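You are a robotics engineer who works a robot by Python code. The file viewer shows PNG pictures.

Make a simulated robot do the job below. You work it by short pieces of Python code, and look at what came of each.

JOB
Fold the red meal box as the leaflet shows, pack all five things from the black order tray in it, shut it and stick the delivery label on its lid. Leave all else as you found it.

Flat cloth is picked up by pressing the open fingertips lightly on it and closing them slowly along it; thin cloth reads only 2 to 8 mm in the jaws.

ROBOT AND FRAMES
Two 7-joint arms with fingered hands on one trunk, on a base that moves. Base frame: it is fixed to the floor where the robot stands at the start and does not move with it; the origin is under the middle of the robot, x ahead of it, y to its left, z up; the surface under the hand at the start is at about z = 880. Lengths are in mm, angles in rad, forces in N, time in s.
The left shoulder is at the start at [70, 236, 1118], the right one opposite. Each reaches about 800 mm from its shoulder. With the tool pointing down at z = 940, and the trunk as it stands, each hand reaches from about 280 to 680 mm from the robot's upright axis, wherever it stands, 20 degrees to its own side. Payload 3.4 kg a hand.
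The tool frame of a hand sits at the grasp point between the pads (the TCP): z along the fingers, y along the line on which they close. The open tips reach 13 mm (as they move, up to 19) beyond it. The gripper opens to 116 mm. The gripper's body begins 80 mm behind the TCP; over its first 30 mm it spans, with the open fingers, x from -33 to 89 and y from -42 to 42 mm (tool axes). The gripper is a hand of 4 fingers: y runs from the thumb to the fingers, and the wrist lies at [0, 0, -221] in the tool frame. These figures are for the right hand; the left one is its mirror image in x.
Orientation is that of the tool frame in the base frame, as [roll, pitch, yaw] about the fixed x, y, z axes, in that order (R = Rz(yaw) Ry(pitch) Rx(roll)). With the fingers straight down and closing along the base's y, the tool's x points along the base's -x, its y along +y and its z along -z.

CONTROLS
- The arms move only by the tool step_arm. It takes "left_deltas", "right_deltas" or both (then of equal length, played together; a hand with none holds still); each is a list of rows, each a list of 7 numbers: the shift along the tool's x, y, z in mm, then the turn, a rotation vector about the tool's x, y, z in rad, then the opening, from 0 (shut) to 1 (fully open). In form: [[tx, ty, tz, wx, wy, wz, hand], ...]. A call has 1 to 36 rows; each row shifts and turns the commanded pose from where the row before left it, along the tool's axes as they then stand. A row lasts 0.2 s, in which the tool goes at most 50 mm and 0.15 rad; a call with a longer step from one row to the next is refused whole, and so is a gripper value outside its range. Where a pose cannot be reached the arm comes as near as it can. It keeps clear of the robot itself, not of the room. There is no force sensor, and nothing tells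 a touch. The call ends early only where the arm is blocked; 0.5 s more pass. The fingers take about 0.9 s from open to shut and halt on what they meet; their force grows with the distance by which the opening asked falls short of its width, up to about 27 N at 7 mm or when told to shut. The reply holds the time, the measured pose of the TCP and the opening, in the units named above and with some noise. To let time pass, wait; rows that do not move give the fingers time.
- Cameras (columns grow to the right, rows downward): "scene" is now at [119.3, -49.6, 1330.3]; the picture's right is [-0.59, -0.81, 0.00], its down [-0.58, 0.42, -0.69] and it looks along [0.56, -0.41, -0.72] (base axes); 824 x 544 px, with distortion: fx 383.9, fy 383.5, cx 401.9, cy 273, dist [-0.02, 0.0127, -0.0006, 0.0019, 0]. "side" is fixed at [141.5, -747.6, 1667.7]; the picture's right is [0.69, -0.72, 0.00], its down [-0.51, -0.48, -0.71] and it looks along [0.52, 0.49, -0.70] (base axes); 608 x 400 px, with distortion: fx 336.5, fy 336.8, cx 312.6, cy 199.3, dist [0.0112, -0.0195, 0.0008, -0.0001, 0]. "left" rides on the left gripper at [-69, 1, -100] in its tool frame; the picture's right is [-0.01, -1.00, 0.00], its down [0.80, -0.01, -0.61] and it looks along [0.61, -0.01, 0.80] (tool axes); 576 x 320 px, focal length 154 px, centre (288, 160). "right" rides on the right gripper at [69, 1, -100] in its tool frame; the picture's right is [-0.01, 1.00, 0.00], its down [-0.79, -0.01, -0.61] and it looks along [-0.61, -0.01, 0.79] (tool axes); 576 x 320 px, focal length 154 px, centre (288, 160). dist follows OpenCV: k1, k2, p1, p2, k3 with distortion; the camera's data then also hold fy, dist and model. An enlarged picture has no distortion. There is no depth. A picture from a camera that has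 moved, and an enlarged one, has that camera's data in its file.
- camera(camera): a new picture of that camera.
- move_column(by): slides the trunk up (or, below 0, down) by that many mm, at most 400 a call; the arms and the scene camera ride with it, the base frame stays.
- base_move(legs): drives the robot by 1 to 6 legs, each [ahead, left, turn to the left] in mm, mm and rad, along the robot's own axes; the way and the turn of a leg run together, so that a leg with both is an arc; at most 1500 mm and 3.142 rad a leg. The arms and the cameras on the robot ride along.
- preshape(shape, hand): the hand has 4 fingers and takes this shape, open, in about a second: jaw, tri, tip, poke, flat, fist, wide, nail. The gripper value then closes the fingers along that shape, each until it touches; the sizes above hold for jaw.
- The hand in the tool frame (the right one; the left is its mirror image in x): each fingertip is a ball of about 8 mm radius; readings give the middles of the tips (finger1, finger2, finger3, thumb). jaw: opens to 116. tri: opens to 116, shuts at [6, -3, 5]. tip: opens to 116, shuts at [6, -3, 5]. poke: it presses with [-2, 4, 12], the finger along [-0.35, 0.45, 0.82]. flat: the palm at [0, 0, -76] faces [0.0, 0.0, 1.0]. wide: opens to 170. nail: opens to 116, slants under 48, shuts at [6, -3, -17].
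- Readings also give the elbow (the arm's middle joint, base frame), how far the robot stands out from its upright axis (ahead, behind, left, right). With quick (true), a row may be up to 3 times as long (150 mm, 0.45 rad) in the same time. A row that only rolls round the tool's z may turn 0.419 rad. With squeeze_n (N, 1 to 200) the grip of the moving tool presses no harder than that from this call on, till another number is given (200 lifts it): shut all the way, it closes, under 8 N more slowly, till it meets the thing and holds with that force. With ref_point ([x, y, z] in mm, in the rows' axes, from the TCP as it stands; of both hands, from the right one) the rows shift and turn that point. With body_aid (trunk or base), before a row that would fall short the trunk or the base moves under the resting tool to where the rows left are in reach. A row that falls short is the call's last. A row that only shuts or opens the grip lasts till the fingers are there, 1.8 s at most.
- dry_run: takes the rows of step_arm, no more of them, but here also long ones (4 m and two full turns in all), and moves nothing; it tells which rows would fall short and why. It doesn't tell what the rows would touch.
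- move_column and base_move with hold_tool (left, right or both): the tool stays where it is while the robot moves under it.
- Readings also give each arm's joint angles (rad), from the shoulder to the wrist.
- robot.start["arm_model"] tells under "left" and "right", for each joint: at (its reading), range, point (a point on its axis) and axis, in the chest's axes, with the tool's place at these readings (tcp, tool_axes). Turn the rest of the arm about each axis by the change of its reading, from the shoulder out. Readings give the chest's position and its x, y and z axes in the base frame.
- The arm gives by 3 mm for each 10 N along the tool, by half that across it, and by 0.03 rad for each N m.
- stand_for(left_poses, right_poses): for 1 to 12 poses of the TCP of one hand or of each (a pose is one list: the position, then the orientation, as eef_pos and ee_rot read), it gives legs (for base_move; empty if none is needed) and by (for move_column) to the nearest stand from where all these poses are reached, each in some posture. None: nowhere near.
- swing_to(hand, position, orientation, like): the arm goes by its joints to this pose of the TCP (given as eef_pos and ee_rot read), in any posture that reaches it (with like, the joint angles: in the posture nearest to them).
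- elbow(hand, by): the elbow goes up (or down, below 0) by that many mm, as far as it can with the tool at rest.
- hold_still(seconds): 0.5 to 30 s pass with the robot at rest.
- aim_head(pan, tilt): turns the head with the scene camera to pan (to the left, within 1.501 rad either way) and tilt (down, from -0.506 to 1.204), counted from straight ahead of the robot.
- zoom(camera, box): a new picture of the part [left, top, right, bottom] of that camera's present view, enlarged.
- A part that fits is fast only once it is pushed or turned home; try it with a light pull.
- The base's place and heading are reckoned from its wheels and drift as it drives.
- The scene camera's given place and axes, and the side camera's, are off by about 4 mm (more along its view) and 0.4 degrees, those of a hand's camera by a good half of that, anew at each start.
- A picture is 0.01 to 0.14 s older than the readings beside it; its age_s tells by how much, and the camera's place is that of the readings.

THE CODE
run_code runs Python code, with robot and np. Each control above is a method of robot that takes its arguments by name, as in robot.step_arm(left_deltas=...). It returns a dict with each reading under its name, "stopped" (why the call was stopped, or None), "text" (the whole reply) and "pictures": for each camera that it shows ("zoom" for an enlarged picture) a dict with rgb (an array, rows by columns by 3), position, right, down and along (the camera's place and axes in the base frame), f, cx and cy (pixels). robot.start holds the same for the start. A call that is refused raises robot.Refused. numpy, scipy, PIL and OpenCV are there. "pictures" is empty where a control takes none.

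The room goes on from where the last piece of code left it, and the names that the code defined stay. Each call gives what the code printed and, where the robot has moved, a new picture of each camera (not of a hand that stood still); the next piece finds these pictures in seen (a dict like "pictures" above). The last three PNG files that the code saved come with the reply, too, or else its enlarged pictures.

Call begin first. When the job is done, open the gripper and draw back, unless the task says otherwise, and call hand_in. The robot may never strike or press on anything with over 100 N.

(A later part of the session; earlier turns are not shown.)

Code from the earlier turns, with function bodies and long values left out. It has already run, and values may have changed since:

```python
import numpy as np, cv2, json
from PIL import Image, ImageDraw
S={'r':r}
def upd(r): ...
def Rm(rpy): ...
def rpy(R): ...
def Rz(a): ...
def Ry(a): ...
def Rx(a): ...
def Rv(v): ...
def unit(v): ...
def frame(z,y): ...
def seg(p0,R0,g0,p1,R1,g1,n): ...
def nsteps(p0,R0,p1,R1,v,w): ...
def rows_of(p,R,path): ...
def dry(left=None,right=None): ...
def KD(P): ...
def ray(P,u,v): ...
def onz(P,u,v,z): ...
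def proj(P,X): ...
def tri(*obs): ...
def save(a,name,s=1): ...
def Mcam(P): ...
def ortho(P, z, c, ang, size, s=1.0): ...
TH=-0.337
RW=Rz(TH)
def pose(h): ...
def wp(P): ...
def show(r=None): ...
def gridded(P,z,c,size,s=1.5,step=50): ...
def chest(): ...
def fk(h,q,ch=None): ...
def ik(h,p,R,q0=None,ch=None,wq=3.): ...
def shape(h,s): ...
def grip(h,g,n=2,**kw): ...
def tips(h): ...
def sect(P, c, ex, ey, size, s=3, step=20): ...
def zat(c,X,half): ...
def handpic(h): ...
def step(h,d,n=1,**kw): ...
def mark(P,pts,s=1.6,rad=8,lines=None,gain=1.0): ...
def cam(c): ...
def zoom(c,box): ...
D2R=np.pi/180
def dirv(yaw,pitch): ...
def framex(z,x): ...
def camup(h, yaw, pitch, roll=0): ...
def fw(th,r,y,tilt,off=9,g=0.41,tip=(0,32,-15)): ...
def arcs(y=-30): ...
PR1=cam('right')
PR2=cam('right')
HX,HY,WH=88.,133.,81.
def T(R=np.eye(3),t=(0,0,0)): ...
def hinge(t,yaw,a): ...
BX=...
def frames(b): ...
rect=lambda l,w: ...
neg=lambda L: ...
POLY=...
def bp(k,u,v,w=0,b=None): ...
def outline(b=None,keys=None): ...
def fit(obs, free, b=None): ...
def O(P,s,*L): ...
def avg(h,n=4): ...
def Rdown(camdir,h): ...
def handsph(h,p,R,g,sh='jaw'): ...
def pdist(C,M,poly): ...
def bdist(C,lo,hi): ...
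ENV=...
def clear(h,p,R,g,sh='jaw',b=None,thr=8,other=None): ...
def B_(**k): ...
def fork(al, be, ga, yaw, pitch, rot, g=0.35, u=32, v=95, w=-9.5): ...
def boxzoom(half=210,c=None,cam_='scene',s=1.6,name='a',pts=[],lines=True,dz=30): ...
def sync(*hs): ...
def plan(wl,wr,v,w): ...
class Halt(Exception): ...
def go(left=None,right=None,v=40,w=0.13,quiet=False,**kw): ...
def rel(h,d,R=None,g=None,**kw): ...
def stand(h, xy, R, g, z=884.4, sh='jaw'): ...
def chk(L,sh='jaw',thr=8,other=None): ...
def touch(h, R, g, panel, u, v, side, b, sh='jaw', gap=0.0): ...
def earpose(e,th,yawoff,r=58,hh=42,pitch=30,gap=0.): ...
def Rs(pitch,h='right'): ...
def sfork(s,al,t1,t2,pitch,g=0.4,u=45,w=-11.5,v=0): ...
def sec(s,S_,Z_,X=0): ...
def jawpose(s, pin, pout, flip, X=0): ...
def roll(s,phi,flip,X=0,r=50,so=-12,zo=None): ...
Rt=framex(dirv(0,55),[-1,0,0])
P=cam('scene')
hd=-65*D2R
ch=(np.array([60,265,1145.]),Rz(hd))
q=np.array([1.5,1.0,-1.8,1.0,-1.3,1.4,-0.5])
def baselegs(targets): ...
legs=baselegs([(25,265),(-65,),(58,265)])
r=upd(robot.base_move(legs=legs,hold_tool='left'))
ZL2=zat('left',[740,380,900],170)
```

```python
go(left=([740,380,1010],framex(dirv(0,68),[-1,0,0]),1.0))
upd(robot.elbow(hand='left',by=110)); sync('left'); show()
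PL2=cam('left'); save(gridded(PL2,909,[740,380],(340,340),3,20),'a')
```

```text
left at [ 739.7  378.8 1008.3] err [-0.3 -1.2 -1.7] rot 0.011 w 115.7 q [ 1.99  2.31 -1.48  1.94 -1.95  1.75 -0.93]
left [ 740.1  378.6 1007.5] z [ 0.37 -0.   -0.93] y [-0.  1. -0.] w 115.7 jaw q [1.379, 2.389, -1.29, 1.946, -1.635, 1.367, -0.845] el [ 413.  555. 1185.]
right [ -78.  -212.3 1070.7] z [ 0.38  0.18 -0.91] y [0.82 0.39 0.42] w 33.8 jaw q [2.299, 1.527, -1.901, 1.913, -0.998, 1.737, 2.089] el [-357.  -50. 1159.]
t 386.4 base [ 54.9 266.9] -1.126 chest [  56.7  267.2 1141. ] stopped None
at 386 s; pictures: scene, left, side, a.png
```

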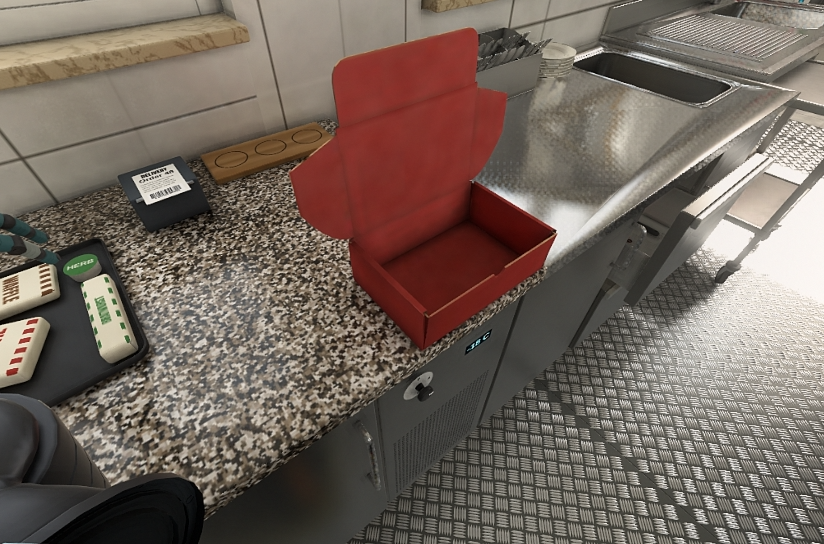

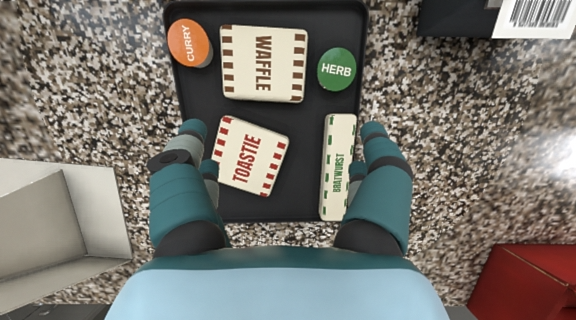

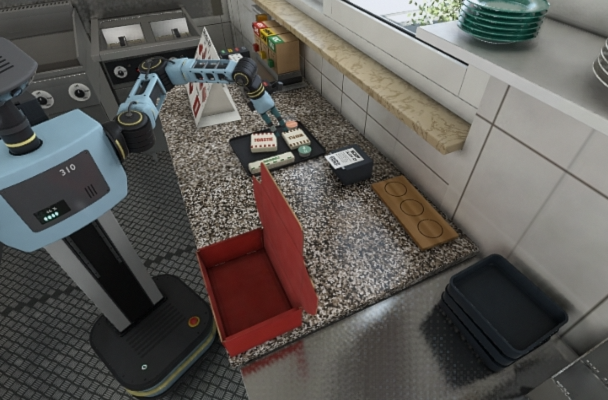

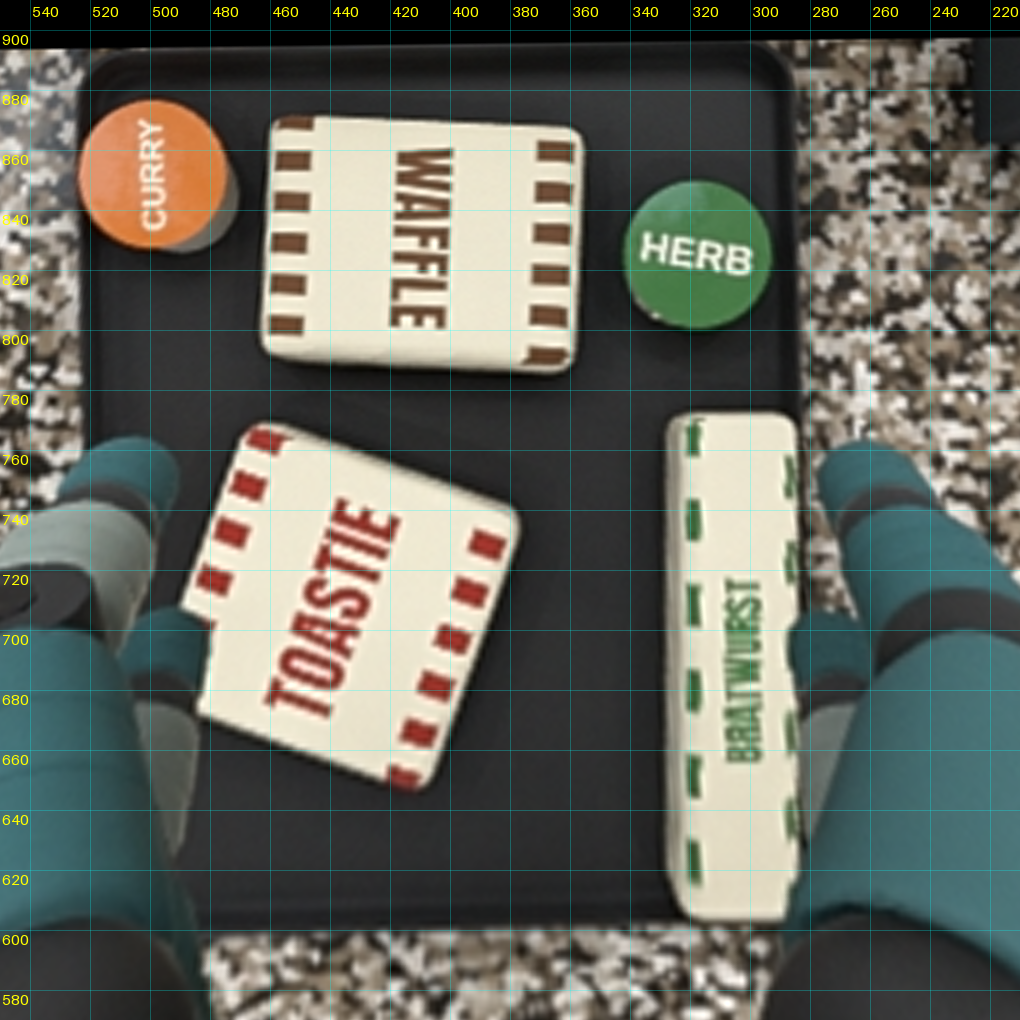

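```python
def hover(h,p,R,g,zt,half=70,name='a',size=(200,200)):
    go(**{h:(p,R,g)}); Z=cam(h); im=gridded(Z,zt,p[:2],size,4,20)
    im=Image.fromarray(im); d=ImageDraw.Draw(im)
    for t in tips(h):
        j=im.width/2-(t[1]-p[1])*4; i=im.height/2-(t[0]-p[0])*4; d.ellipse([j-32,i-32,j+32,i+32],outline=(255,255,0))
    d.line([im.width/2-10,im.height/2,im.width/2+10,im.height/2],fill=(255,0,255),width=2); d.line([im.width/2,im.height/2-10,im.width/2,im.height/2+10],fill=(255,0,255),width=2)
    im.save(name+'.png'); return Z
go(left=([700,305,1000],Rdown(-0.5,'left'),0.5))
Z=hover('left',[689,305,945],Rdown(-0.5,'left'),0.5,915,size=(200,220)); show()
```

```text
left at [ 700.   305.2 1000.2] err [0.  0.2 0.2] rot 0.010 w 62.2 q [ 1.27  2.11 -1.19  1.78 -1.4   1.66 -0.75]
left at [690.2 305.7 945.5] err [1.2 0.7 0.5] rot 0.004 w 57.3 q [ 1.29  2.14 -1.37  1.87 -1.44  1.49 -0.72]
left [690.2 305.7 945.5] z [-0.  0. -1.] y [0.01 1.   0.  ] w 57.3 jaw q [1.286, 2.142, -1.37, 1.869, -1.438, 1.489, -0.721] el [ 467.  516. 1188.]
right [ -77.8 -212.7 1070.3] z [ 0.38  0.19 -0.91] y [0.82 0.39 0.42] w 33.8 jaw q [2.276, 1.539, -1.901, 1.927, -1.012, 1.719, 2.08] el [-359.  -45. 1163.]
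t 388.6 base [ 54.9 266.9] -1.126 chest [  56.   266.7 1150.6] stopped None
at 389 s; pictures: scene, left, side, a.png
```

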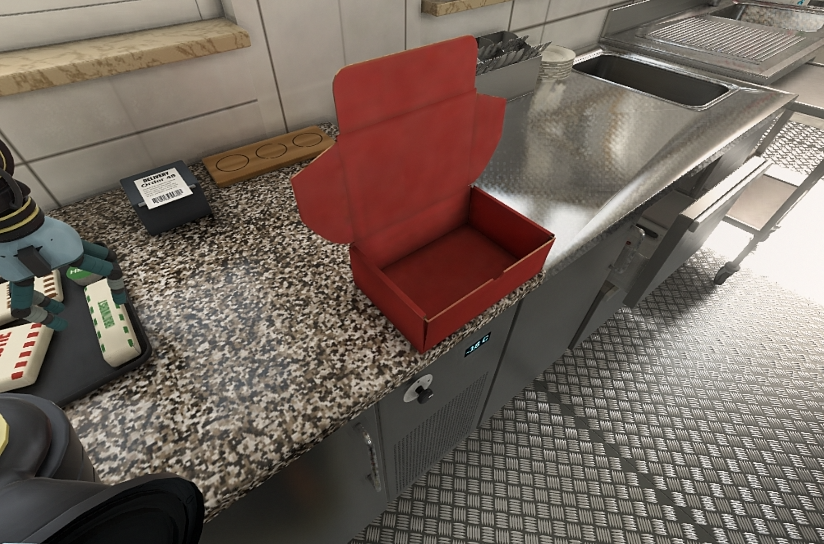

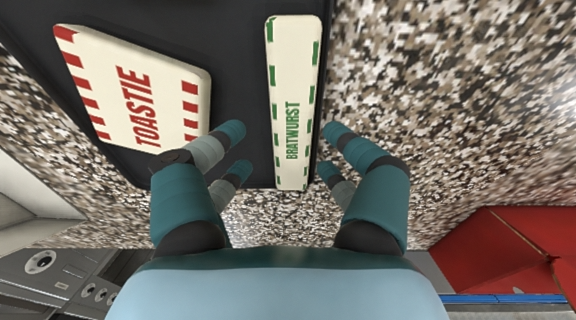

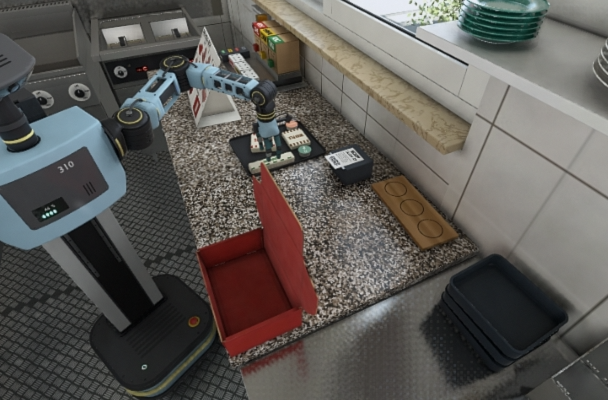

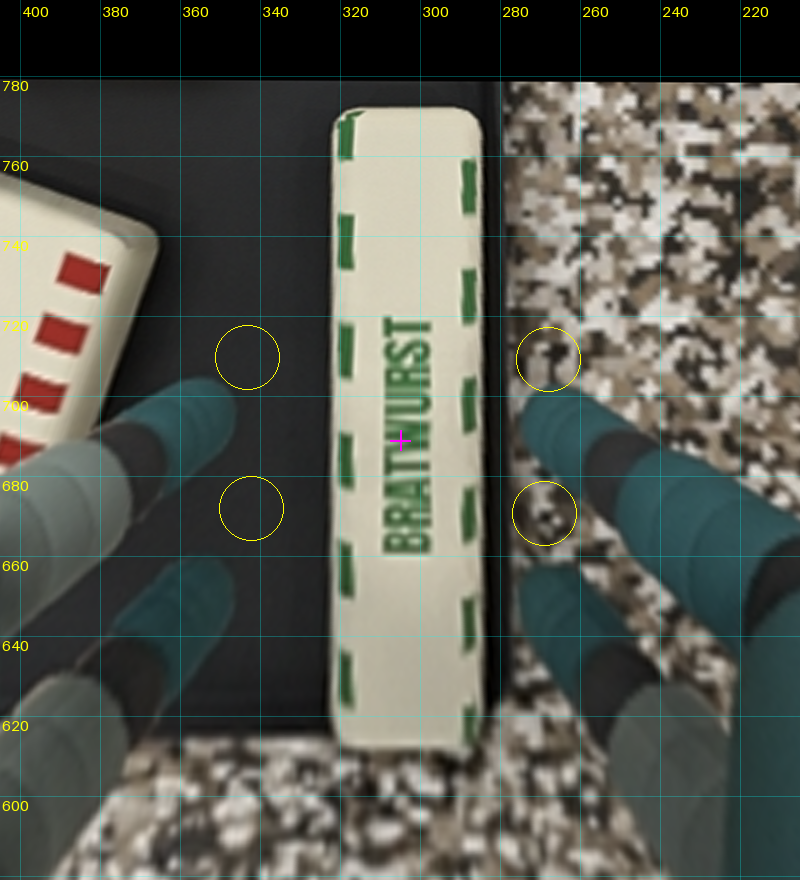

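```python
go(left=[([691,303,925],),([691,303,908.5],)],v=8)
go(left=(None,None,0.),squeeze_n=10); print(S['r']['left_fingertips'])
rel('left',[0,0,30],v=8); rel('left',[-10,0,90],v=25); print(S['r']['left_width'])
```

```text
left at [691.6 302.2 909.4] err [ 0.6 -0.8  0.9] rot 0.005 w 57.3 q [ 1.26  2.12 -1.46  1.86 -1.46  1.37 -0.72]
left at [691.5 302.1 909.5] err [ 0.5 -0.9  1. ] rot 0.004 w 36.3 q [ 1.26  2.12 -1.46  1.86 -1.46  1.37 -0.72]
[[-19.5, 27.4, 5.6], [19.0, 24.8, 5.1], [19.0, -27.9, 4.1], [-18.2, -27.3, 5.4]]
left at [689.7 303.4 940. ] err [-1.3  0.4  1.5] rot 0.004 w 35.8 q [ 1.27  2.13 -1.37  1.86 -1.44  1.47 -0.72]
left at [ 681.4  304.4 1029.4] err [0.4 1.4 0.9] rot 0.004 w 35.8 q [ 1.28  2.14 -1.1   1.85 -1.36  1.74 -0.7 ]
35.8
at 394 s; pictures: scene, left, side
```

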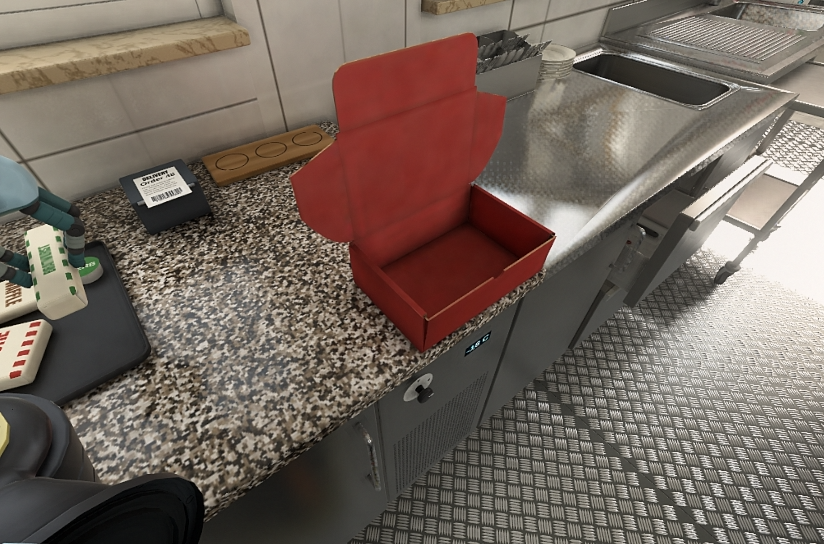

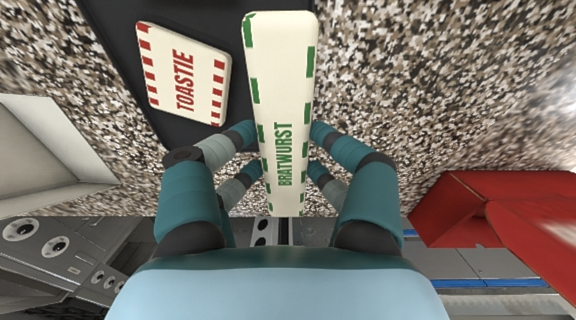

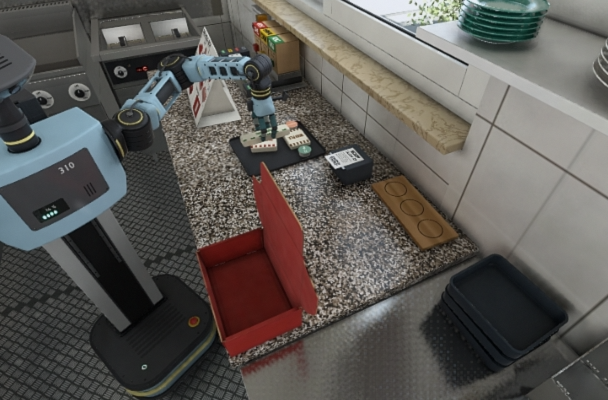

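```python
VIA1=np.array([610,215,1015.]); VIA2=np.array([465,80,1010.])
L=[(VIA1,Rdown(40,'left')),(VIA2,Rdown(89,'left')),([445,-170,1005],Rdown(89,'left'))]
r_=dry(left=L)
if 'every row' in r_['text']:
    go(left=L,v=30); show()
    PL=cam('left'); save(mark(PL,[],2.2,lines=outline(keys=['base','F','B','tL','tR'])),'b')
    upd(robot.aim_head(pan=0.25,tilt=0.8)); ZA=boxzoom(150)
```

```text
every row is in reach
left fingertips at the last pose, as now bent (base frame): [[345.0, -279.0, 1002.0], [332.0, -315.0, 1001.0], [380.0, -333.0, 1001.0], [392.0, -297.0, 1002.0]]
left at [ 443.2 -167.7 1005.6] err [-1.8  2.3  0.6] rot 0.005 w 35.7 q [ 1.57  0.5  -1.31  1.26 -1.65  1.82  1.86]
left [ 443.2 -167.7 1005.6] z [ 0.  0. -1.] y [-1.    0.02 -0.  ] w 35.7 jaw q [1.571, 0.501, -1.311, 1.265, -1.651, 1.819, 1.859] el [ 503.  123. 1155.]
right [ -79.8 -213.  1069.6] z [ 0.38  0.18 -0.91] y [0.82 0.39 0.42] w 33.8 jaw q [2.288, 1.545, -1.904, 1.932, -1.011, 1.724, 2.084] el [-359.  -43. 1163.]
t 399.4 base [ 54.9 266.9] -1.126 chest [  56.1  265.2 1147.3] stopped None
at 400 s; pictures: scene, left, side, b.png, a.png
```

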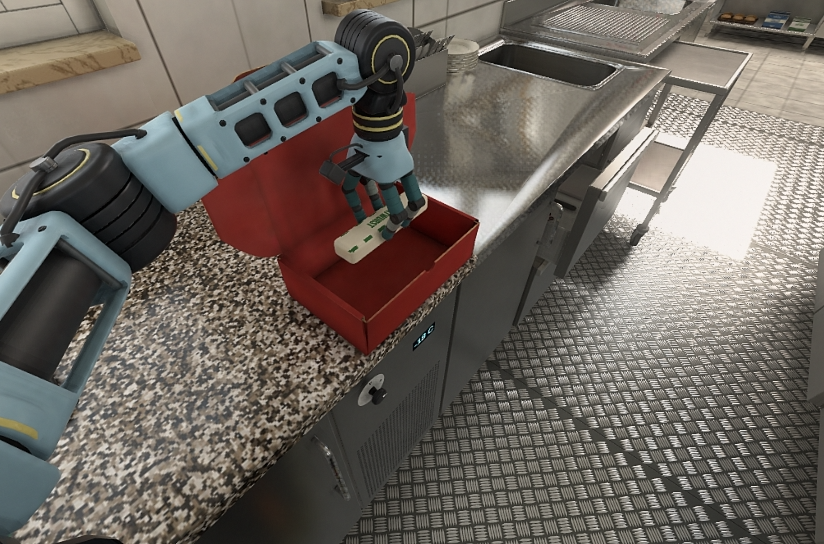

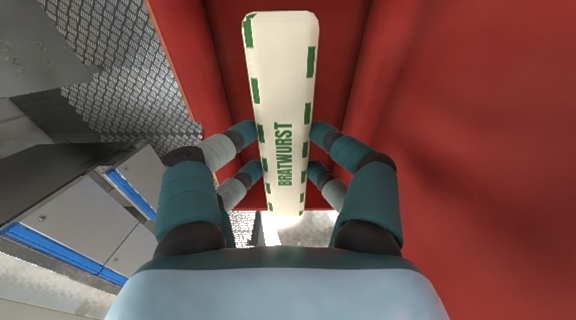

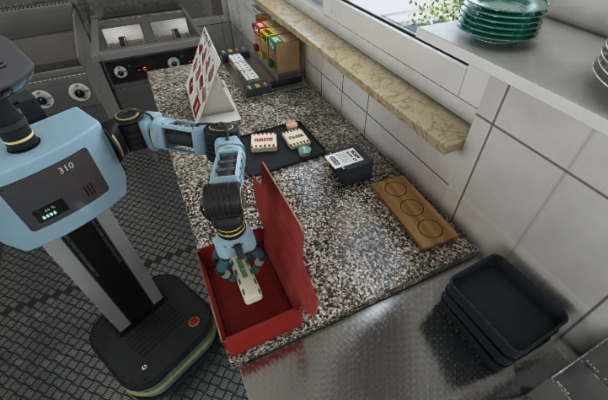

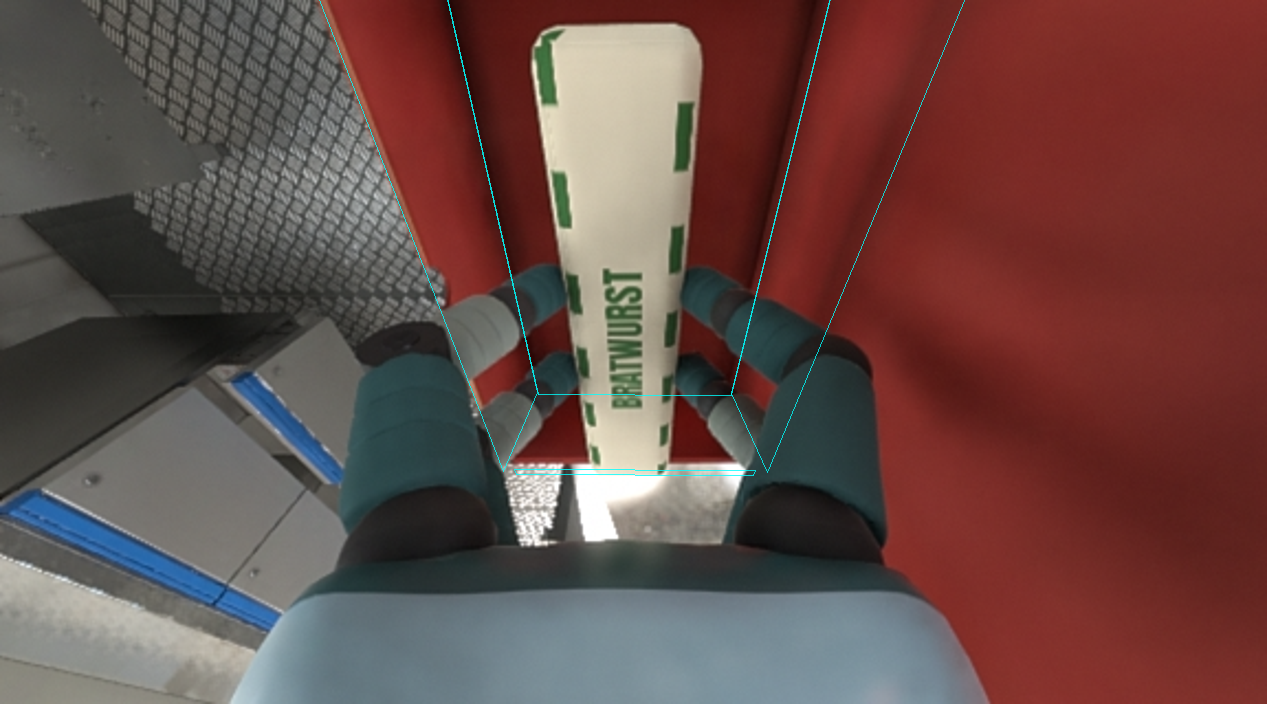

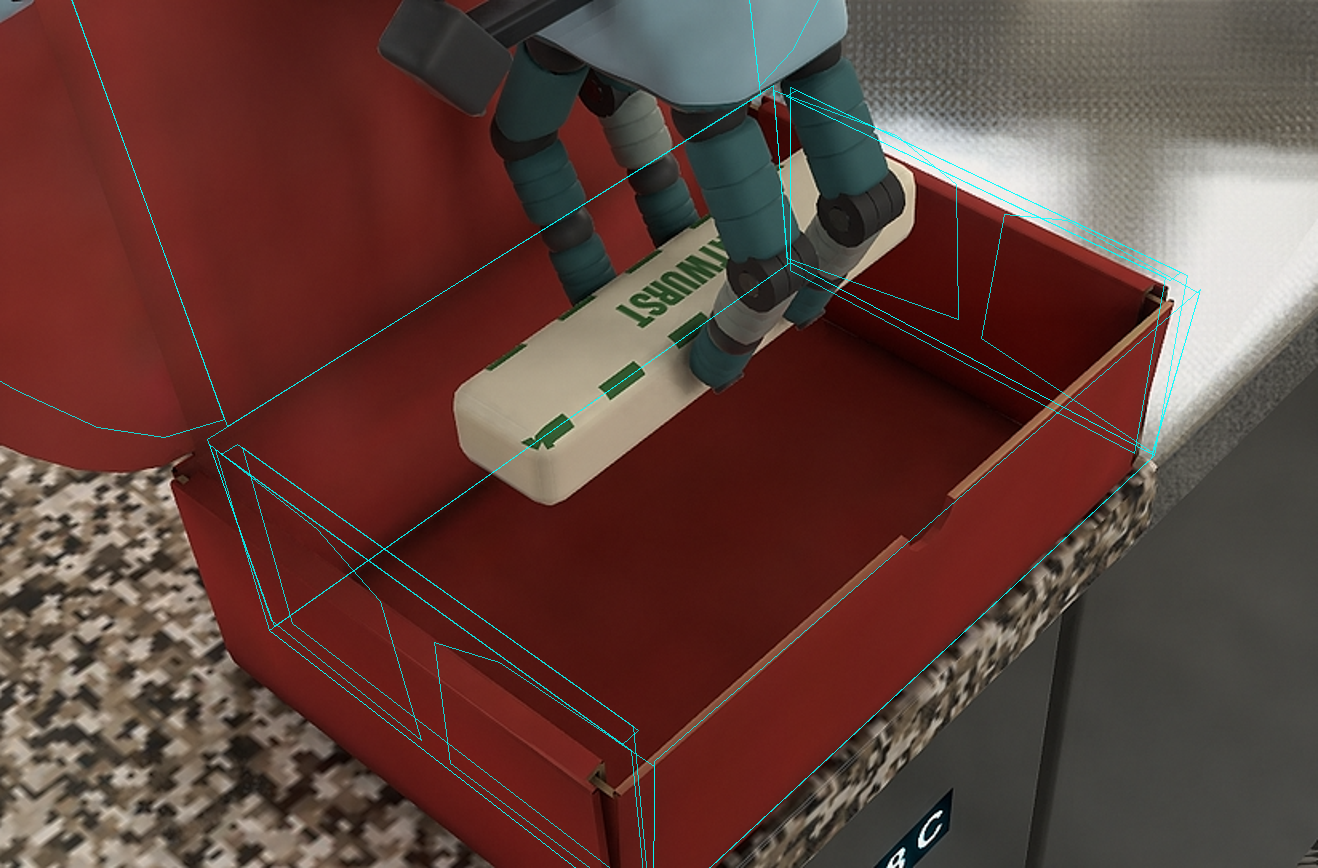

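```python
fit(O(ZA,1.6,(618,793,'F',81,-131,-1.5),(1171,302,'F',81,131,-1.5),(184,462,'B',81,131,-1.5),(760,102,'B',81,-131,-1.5),(230,658,'base',88,136,0))+O(PL,2.2,(322,0,'F',81,-72,-3)),['x','y','yaw'])
BX.update(y=BX['y']-3)
Rb=Rdown(90+BX['yaw'],'left'); pb=bp('base',28,0); pb[2]=908.3
print(pb,clear('left',pb,Rb,0.42,thr=15))
go(left=[(pb+[-8,0,95],Rb),(pb+[0,0,20],Rb)],v=15); go(left=(pb,),v=4)
go(left=[(None,None,0.36),(None,None,0.43)],squeeze_n=200); 
ZA=boxzoom(150)
```

```text
{'x': 439.9, 'y': -161.3, 'yaw': -4.1} res mm [-10.9   7.8   4.9  14.2 -10.1   0.1   0.1   4.7  -5.9   0.9  -0.6  14.8]
[ 467.873 -166.322  908.3  ] base:tip++ 11, B:fin-- 6, lid:fin-- 10, granite:tip++ 13
left at [ 465.8 -164.9  930. ] err [-2.   1.4  1.7] rot 0.005 w 35.7 q [ 1.44  0.56 -1.36  1.28 -1.72  1.68  1.75]
left at [ 466.8 -165.9  908.9] err [-1.1  0.4  0.6] rot 0.005 w 35.7 q [ 1.42  0.56 -1.37  1.27 -1.73  1.64  1.75]
left at [ 466.8 -165.8  908.9] err [-1.1  0.5  0.6] rot 0.005 w 48.9 q [ 1.41  0.56 -1.37  1.27 -1.73  1.64  1.75]
at 405 s; pictures: scene, left, side, a.png
```

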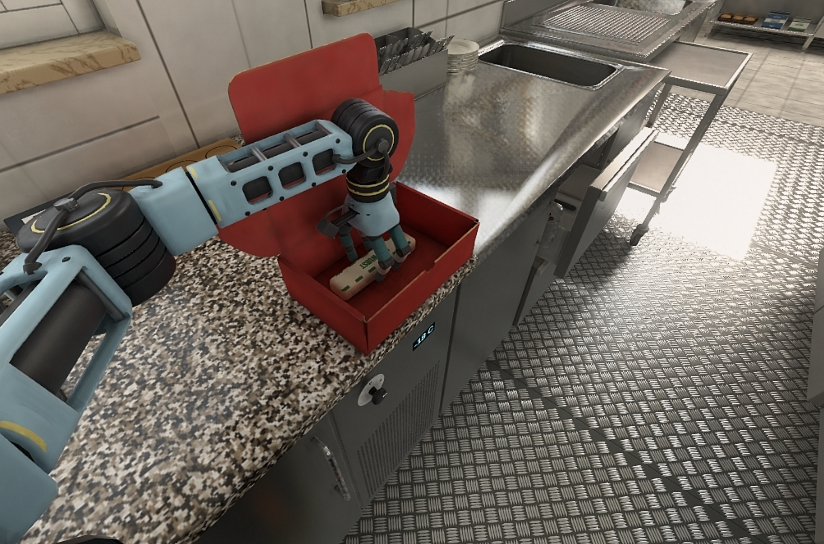

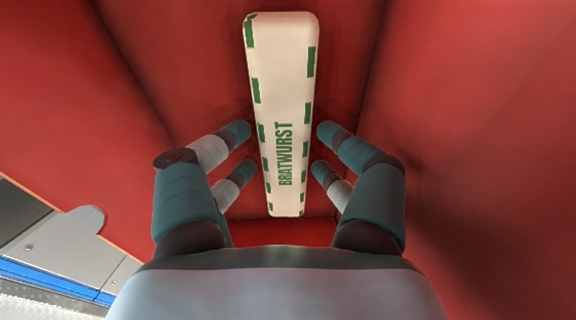

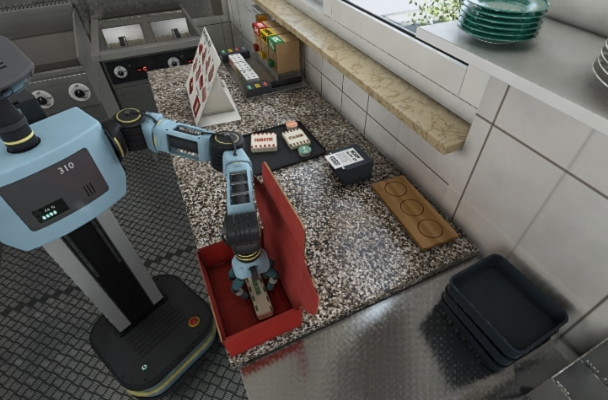

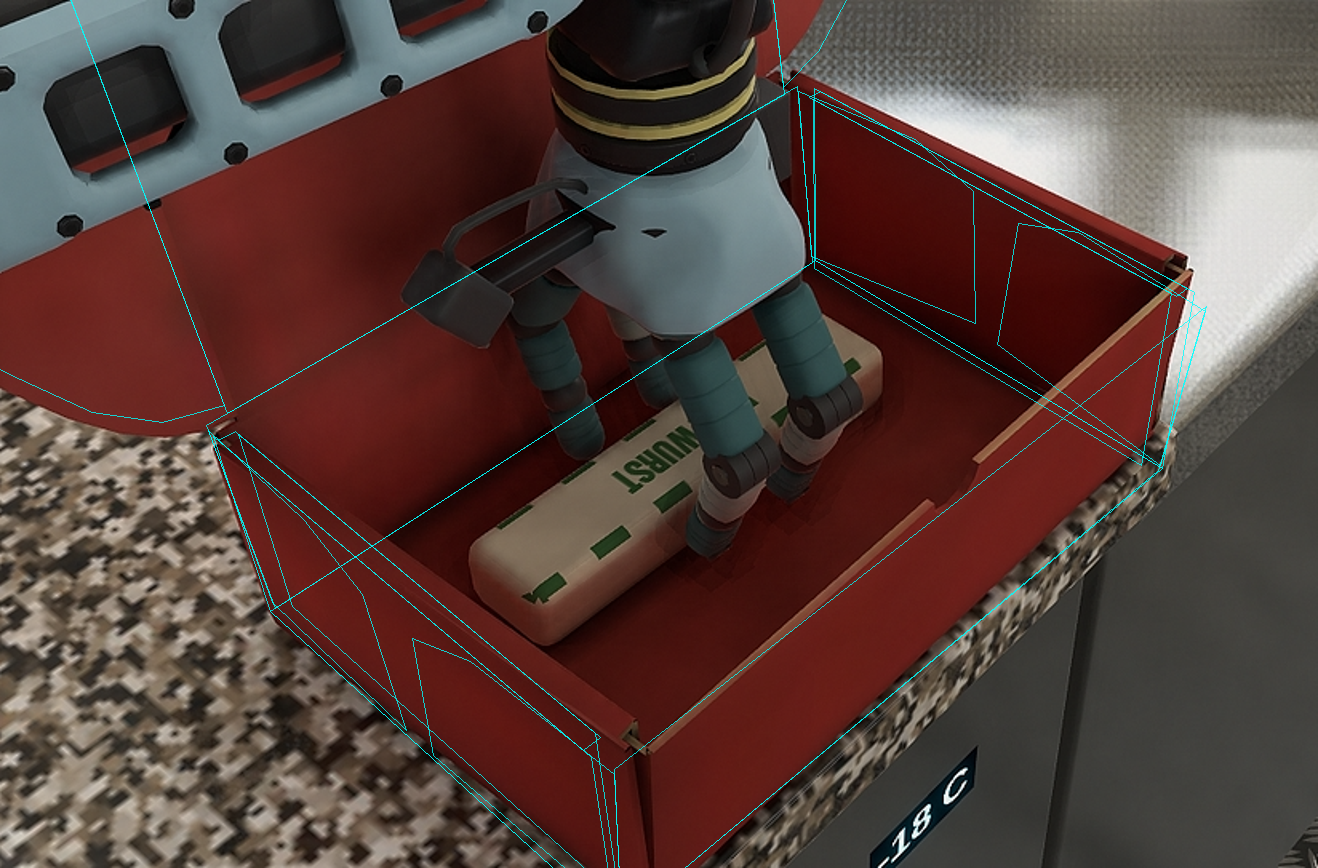

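```python
fit(O(ZA,1.6,(648,752,'F',81,-131,-1.5),(1191,272,'F',81,131,-1.5),(220,426,'B',81,131,-1.5),(780,77,'B',81,-131,-1.5),(270,612,'base',88,136,0)),['x','y','yaw','F','B'])
rel('left',[-3,0,50],v=15)
go(left=(bp('base',-10,35,115),Rdown(90+BX['yaw'],'left'),1.0))
PL=cam('left'); save(mark(PL,[],2.2,lines=outline(keys=['base','F','B','tL','tR'])),'b')
save(gridded(PL,910,[445,-170],(320,240),3.5,20),'a')
```

```text
{'x': 446.2, 'y': -171.0, 'yaw': -1.0, 'F': 86.0, 'B': 88.8} res mm [ 0.1 -1.7  0.8  0.6 -0.6  0.7  0.5 -1.1 -0.8  0.9]
left at [ 464.1 -166.7  958.6] err [-0.7 -0.4  0.3] rot 0.005 w 49.5 q [ 1.49  0.55 -1.34  1.27 -1.7   1.74  1.76]
left at [ 435.1 -134.5  997.7] err [-1.7  1.4 -0.3] rot 0.005 w 115.3 q [ 1.53  0.62 -1.29  1.48 -1.63  1.82  1.96]
at 408 s; pictures: scene, left, side, b.png, a.png
```

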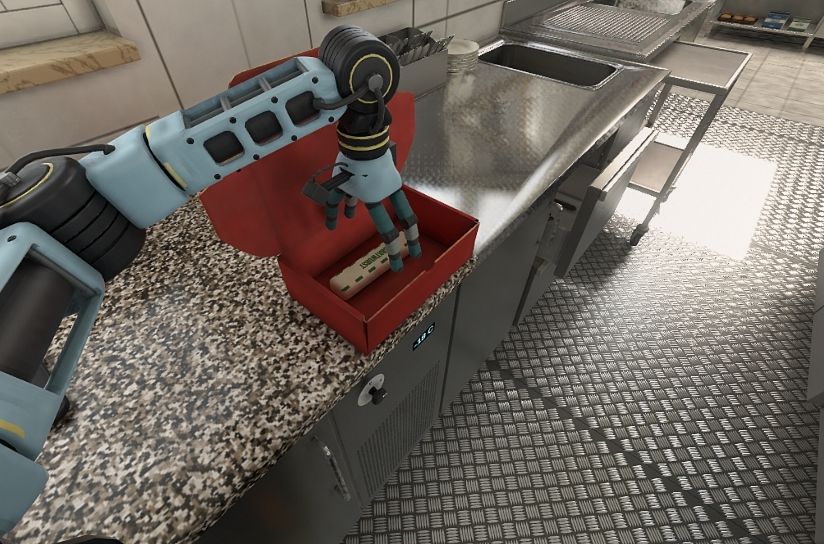

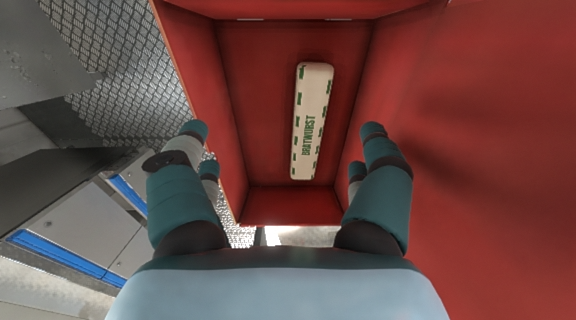

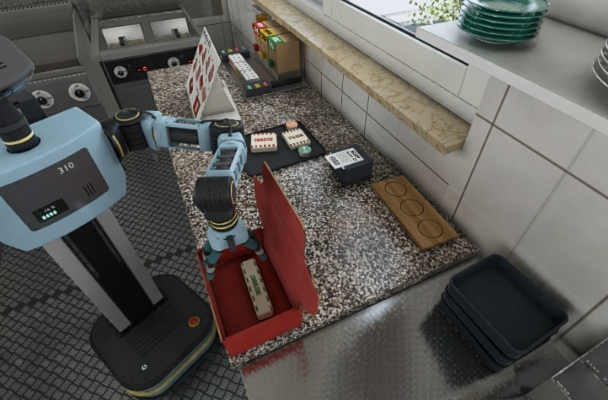

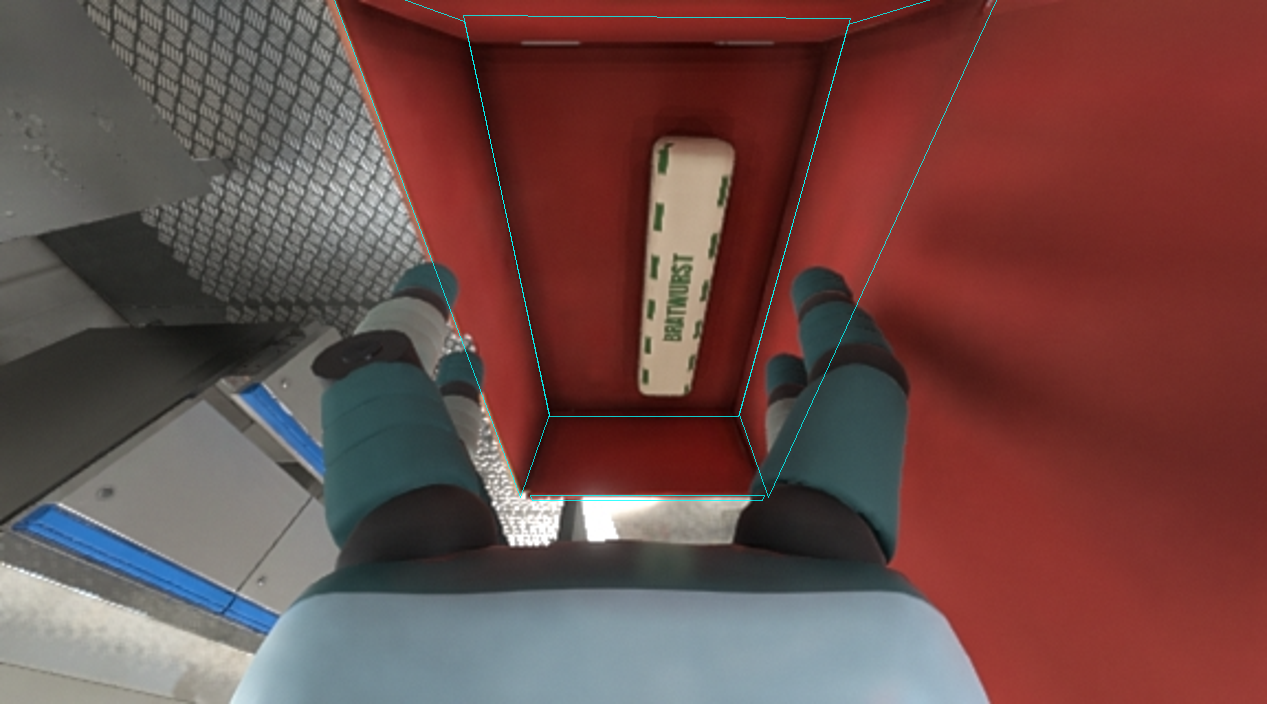

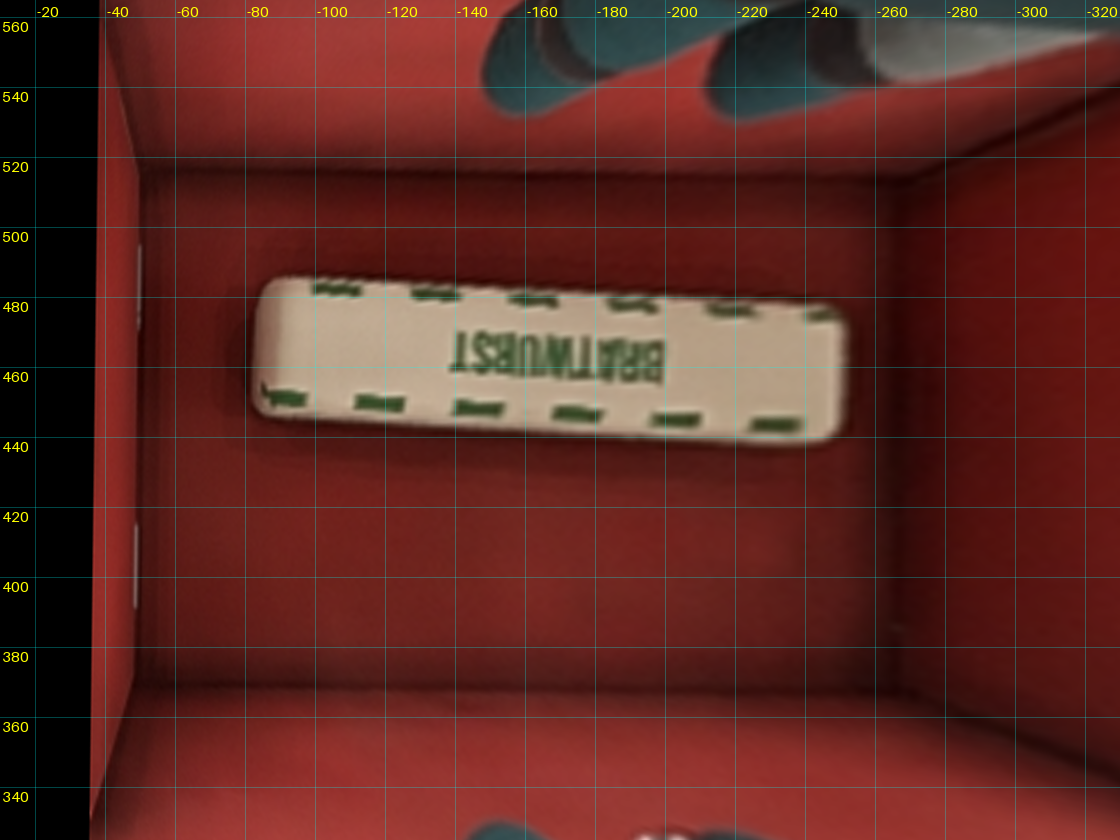

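```python
BX.update(x=445,y=-170.5)
Rp=Rz(BX['yaw']*D2R)@Ry(-28*D2R)@Rdown(90,'left')
C,r_,nm=handsph('left',np.zeros(3),Rp,0); low=C[:,2]-r_<14; ext=(C[low,0]+r_[low]).max(); print(ext,(C[:,2]-r_).min())
a=bp('base',-6-ext,2,24); b=bp('base',43-ext,2,24)
print(clear('left',a,Rp,0,thr=15),'|',clear('left',b,Rp,0,thr=15),'|',clear('left',a+[0,0,70],Rp,0,thr=15))
L=[(a+[5,0,95],Rp,0.),(a,Rp,0.),(b,Rp,0.)]
r_=dry(left=L)
if 'every row' in r_['text']:
    go(left=L[:2],v=15); go(left=L[2],v=5); go(left=[(b+[-12,0,0],),(b+[-25,0,95],)],v=15)
    ZA=boxzoom(150)
```

```text
20.294516834807958 -16.17051046658176
base:tip++ 7, F:body -7, granite:tip++ 9 | base:tip++ 7, granite:tip++ 9 | 
every row is in reach
left fingertips at the last pose, as now bent (base frame): [[340.0, -276.0, 873.0], [326.0, -311.0, 872.0], [435.0, -352.0, 934.0], [448.0, -317.0, 934.0]]
left at [ 416.2 -166.6  914.1] err [-2.5  1.4  7.1] rot 0.009 w 14.7 q [ 1.68  0.32 -1.82  1.44 -1.84  1.67  2.22]
left at [ 458.2 -168.7  917.3] err [-9.6  0.2 10.3] rot 0.011 w 0.2 q [ 1.68  0.41 -1.83  1.42 -1.86  1.62  2.12]
left at [ 439.1 -167.9 1004. ] err [-3.6  1.   2. ] rot 0.004 w 0.2 q [ 1.82  0.38 -1.73  1.43 -1.76  1.79  2.09]
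at 415 s; pictures: scene, left, side, a.png
```

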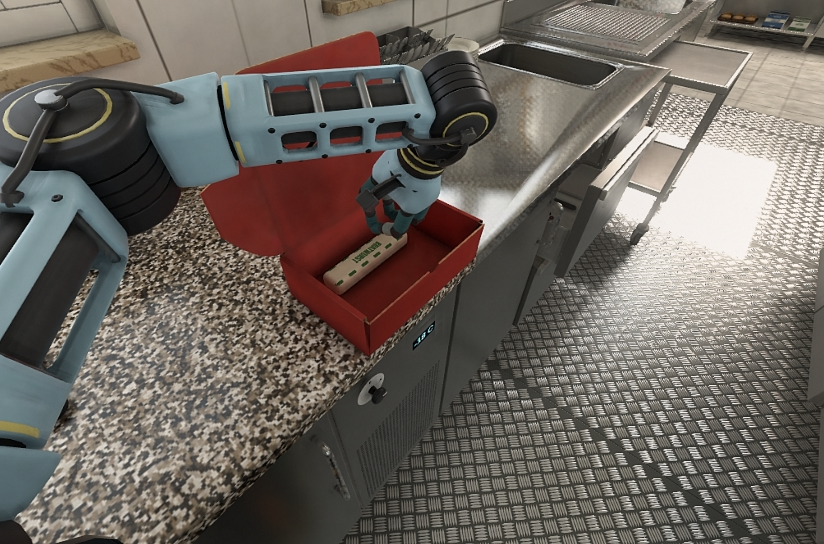

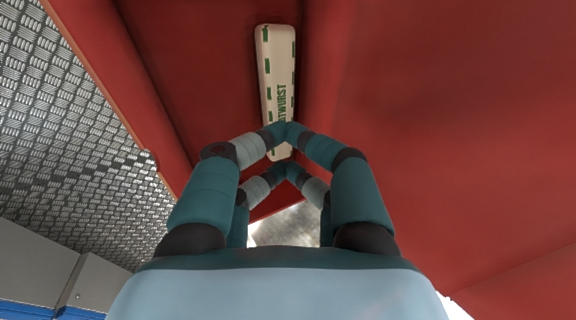

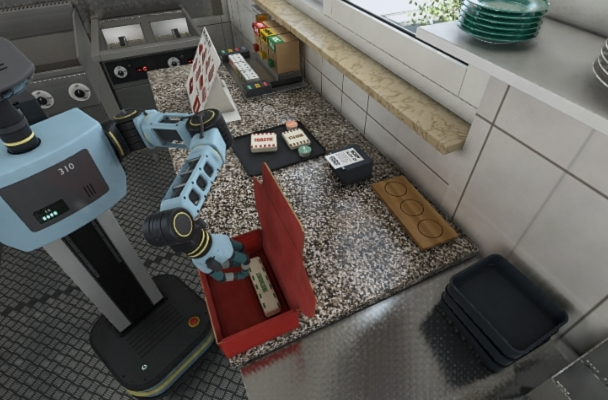

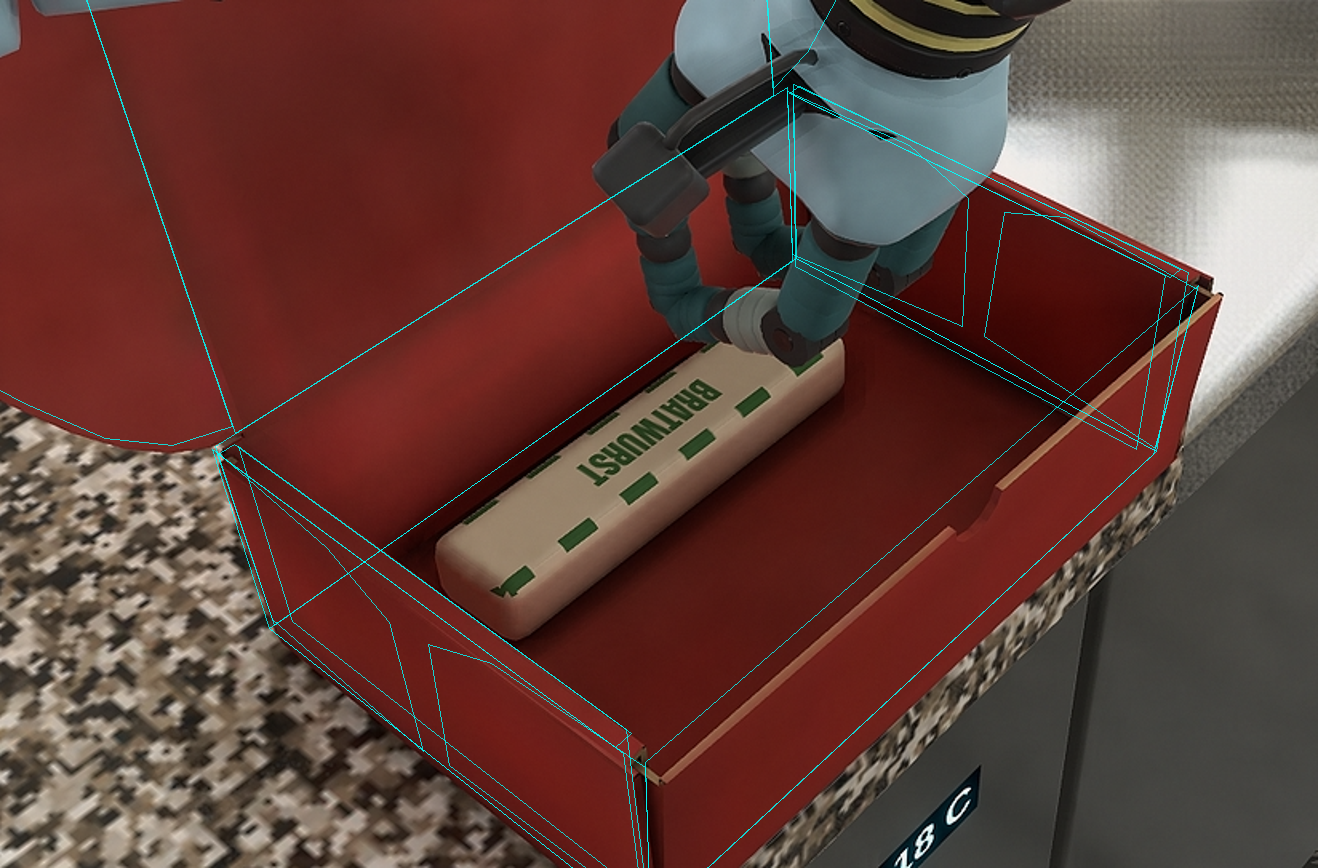

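```python
print(BX)
show()
```

```text
{'x': 445, 'y': -170.5, 'yaw': -1.0193041092112605, 'F': 85.97118928097022, 'B': 88.80373995500727, 'lid': -2, 'tuck': 0.0, 'wL': 0.0, 'wR': 0, 'eFL': 87, 'eFR': 87, 'eBL': 87, 'eBR': 85, 'sL': 90, 'sR': 90, 'tL': 90, 'tR': 90, 'iL': 90, 'iR': 90, 'z': 883.0}
left [ 439.1 -167.9 1004. ] z [ 0.47 -0.01 -0.88] y [-0.88  0.02 -0.47] w 0.2 jaw q [1.815, 0.384, -1.733, 1.431, -1.758, 1.787, 2.091] el [ 479.  106. 1201.]
right [ -78.5 -212.4 1068.3] z [ 0.38  0.19 -0.91] y [0.82 0.39 0.42] w 33.8 jaw q [2.288, 1.539, -1.897, 1.927, -1.007, 1.73, 2.087] el [-357.  -45. 1162.]
t 415.0 base [ 54.9 266.9] -1.126 chest [  55.7  264.8 1144.8] stopped None
at 415 s; pictures: none, as the robot has not moved
```

```python
print(POLY); print(ENV); print(HX,HY,WH)
ZA=boxzoom(150,name='a')
ZL=cam('left'); save(mark(ZL,[],2.2,lines=outline()),'b')
ZS=boxzoom(60,cam_='side',name='c')
```

```text
{'base': [(-88.0, -133.0), (88.0, -133.0), (88.0, 133.0), (-88.0, 133.0)], 'F': [(0, -131), (81.0, -131), (81.0, 131), (0, 131)], 'B': [(0, -131), (81.0, -131), (81.0, 131), (0, 131)], 'eFL': [(0, 3), (82, 3), (82, 63), (56, 76), (0, 79)], 'eFR': [(0, -3), (82, -3), (82, -63), (56, -76), (0, -79)], 'eBL': [(0, -3), (82, -3), (82, -63), (56, -76), (0, -79)], 'eBR': [(0, 3), (82, 3), (82, 63), (56, 76), (0, 79)], 'lid': [(0, -123.5), (173, -123.5), (173, 123.5), (0, 123.5)], 'tuck': [(0, -119), (62, -119), (73, -114), (77, -103), (77, 103), (73, 114), (62, 119), (0, 119)], 'wL': [(0, -3), (20, -9), (38, -24), (55, -48), (72, -76), (72, -141), (0, -168)], 'wR': [(0, 3), (20, 9), (38, 24), (55, 48), (72, 76), (72, 141), (0, 168)], 'sL': [(0, -88), (82, -88), (82, 88), (0, 88)], 'sR': [(0, -88), (82, -88), (82, 88), (0, 88)], 'tL': [(0, -85), (6, -85), (6, 85),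 (0, 85)], 'tR': [(0, -85), (6, -85), (6, 85), (0, 85)], 'iL': [(0, -83), (80, -83), (80, 83), (0, 83)], 'iR': [(0, -83), (80, -83), (80, 83), (0, 83)]}
{'granite': ([345, -333, 0], [1100, 1500, 882]), 'steel': ([348, -1500, 0], [1100, -330, 850]), 'trays': ([825, -600, 0], [1100, -385, 960]), 'disp': ([880, 60, 0], [1050, 190, 965])}
88.0 133.0 81.0
at 415 s; pictures: a.png, b.png, c.png
```

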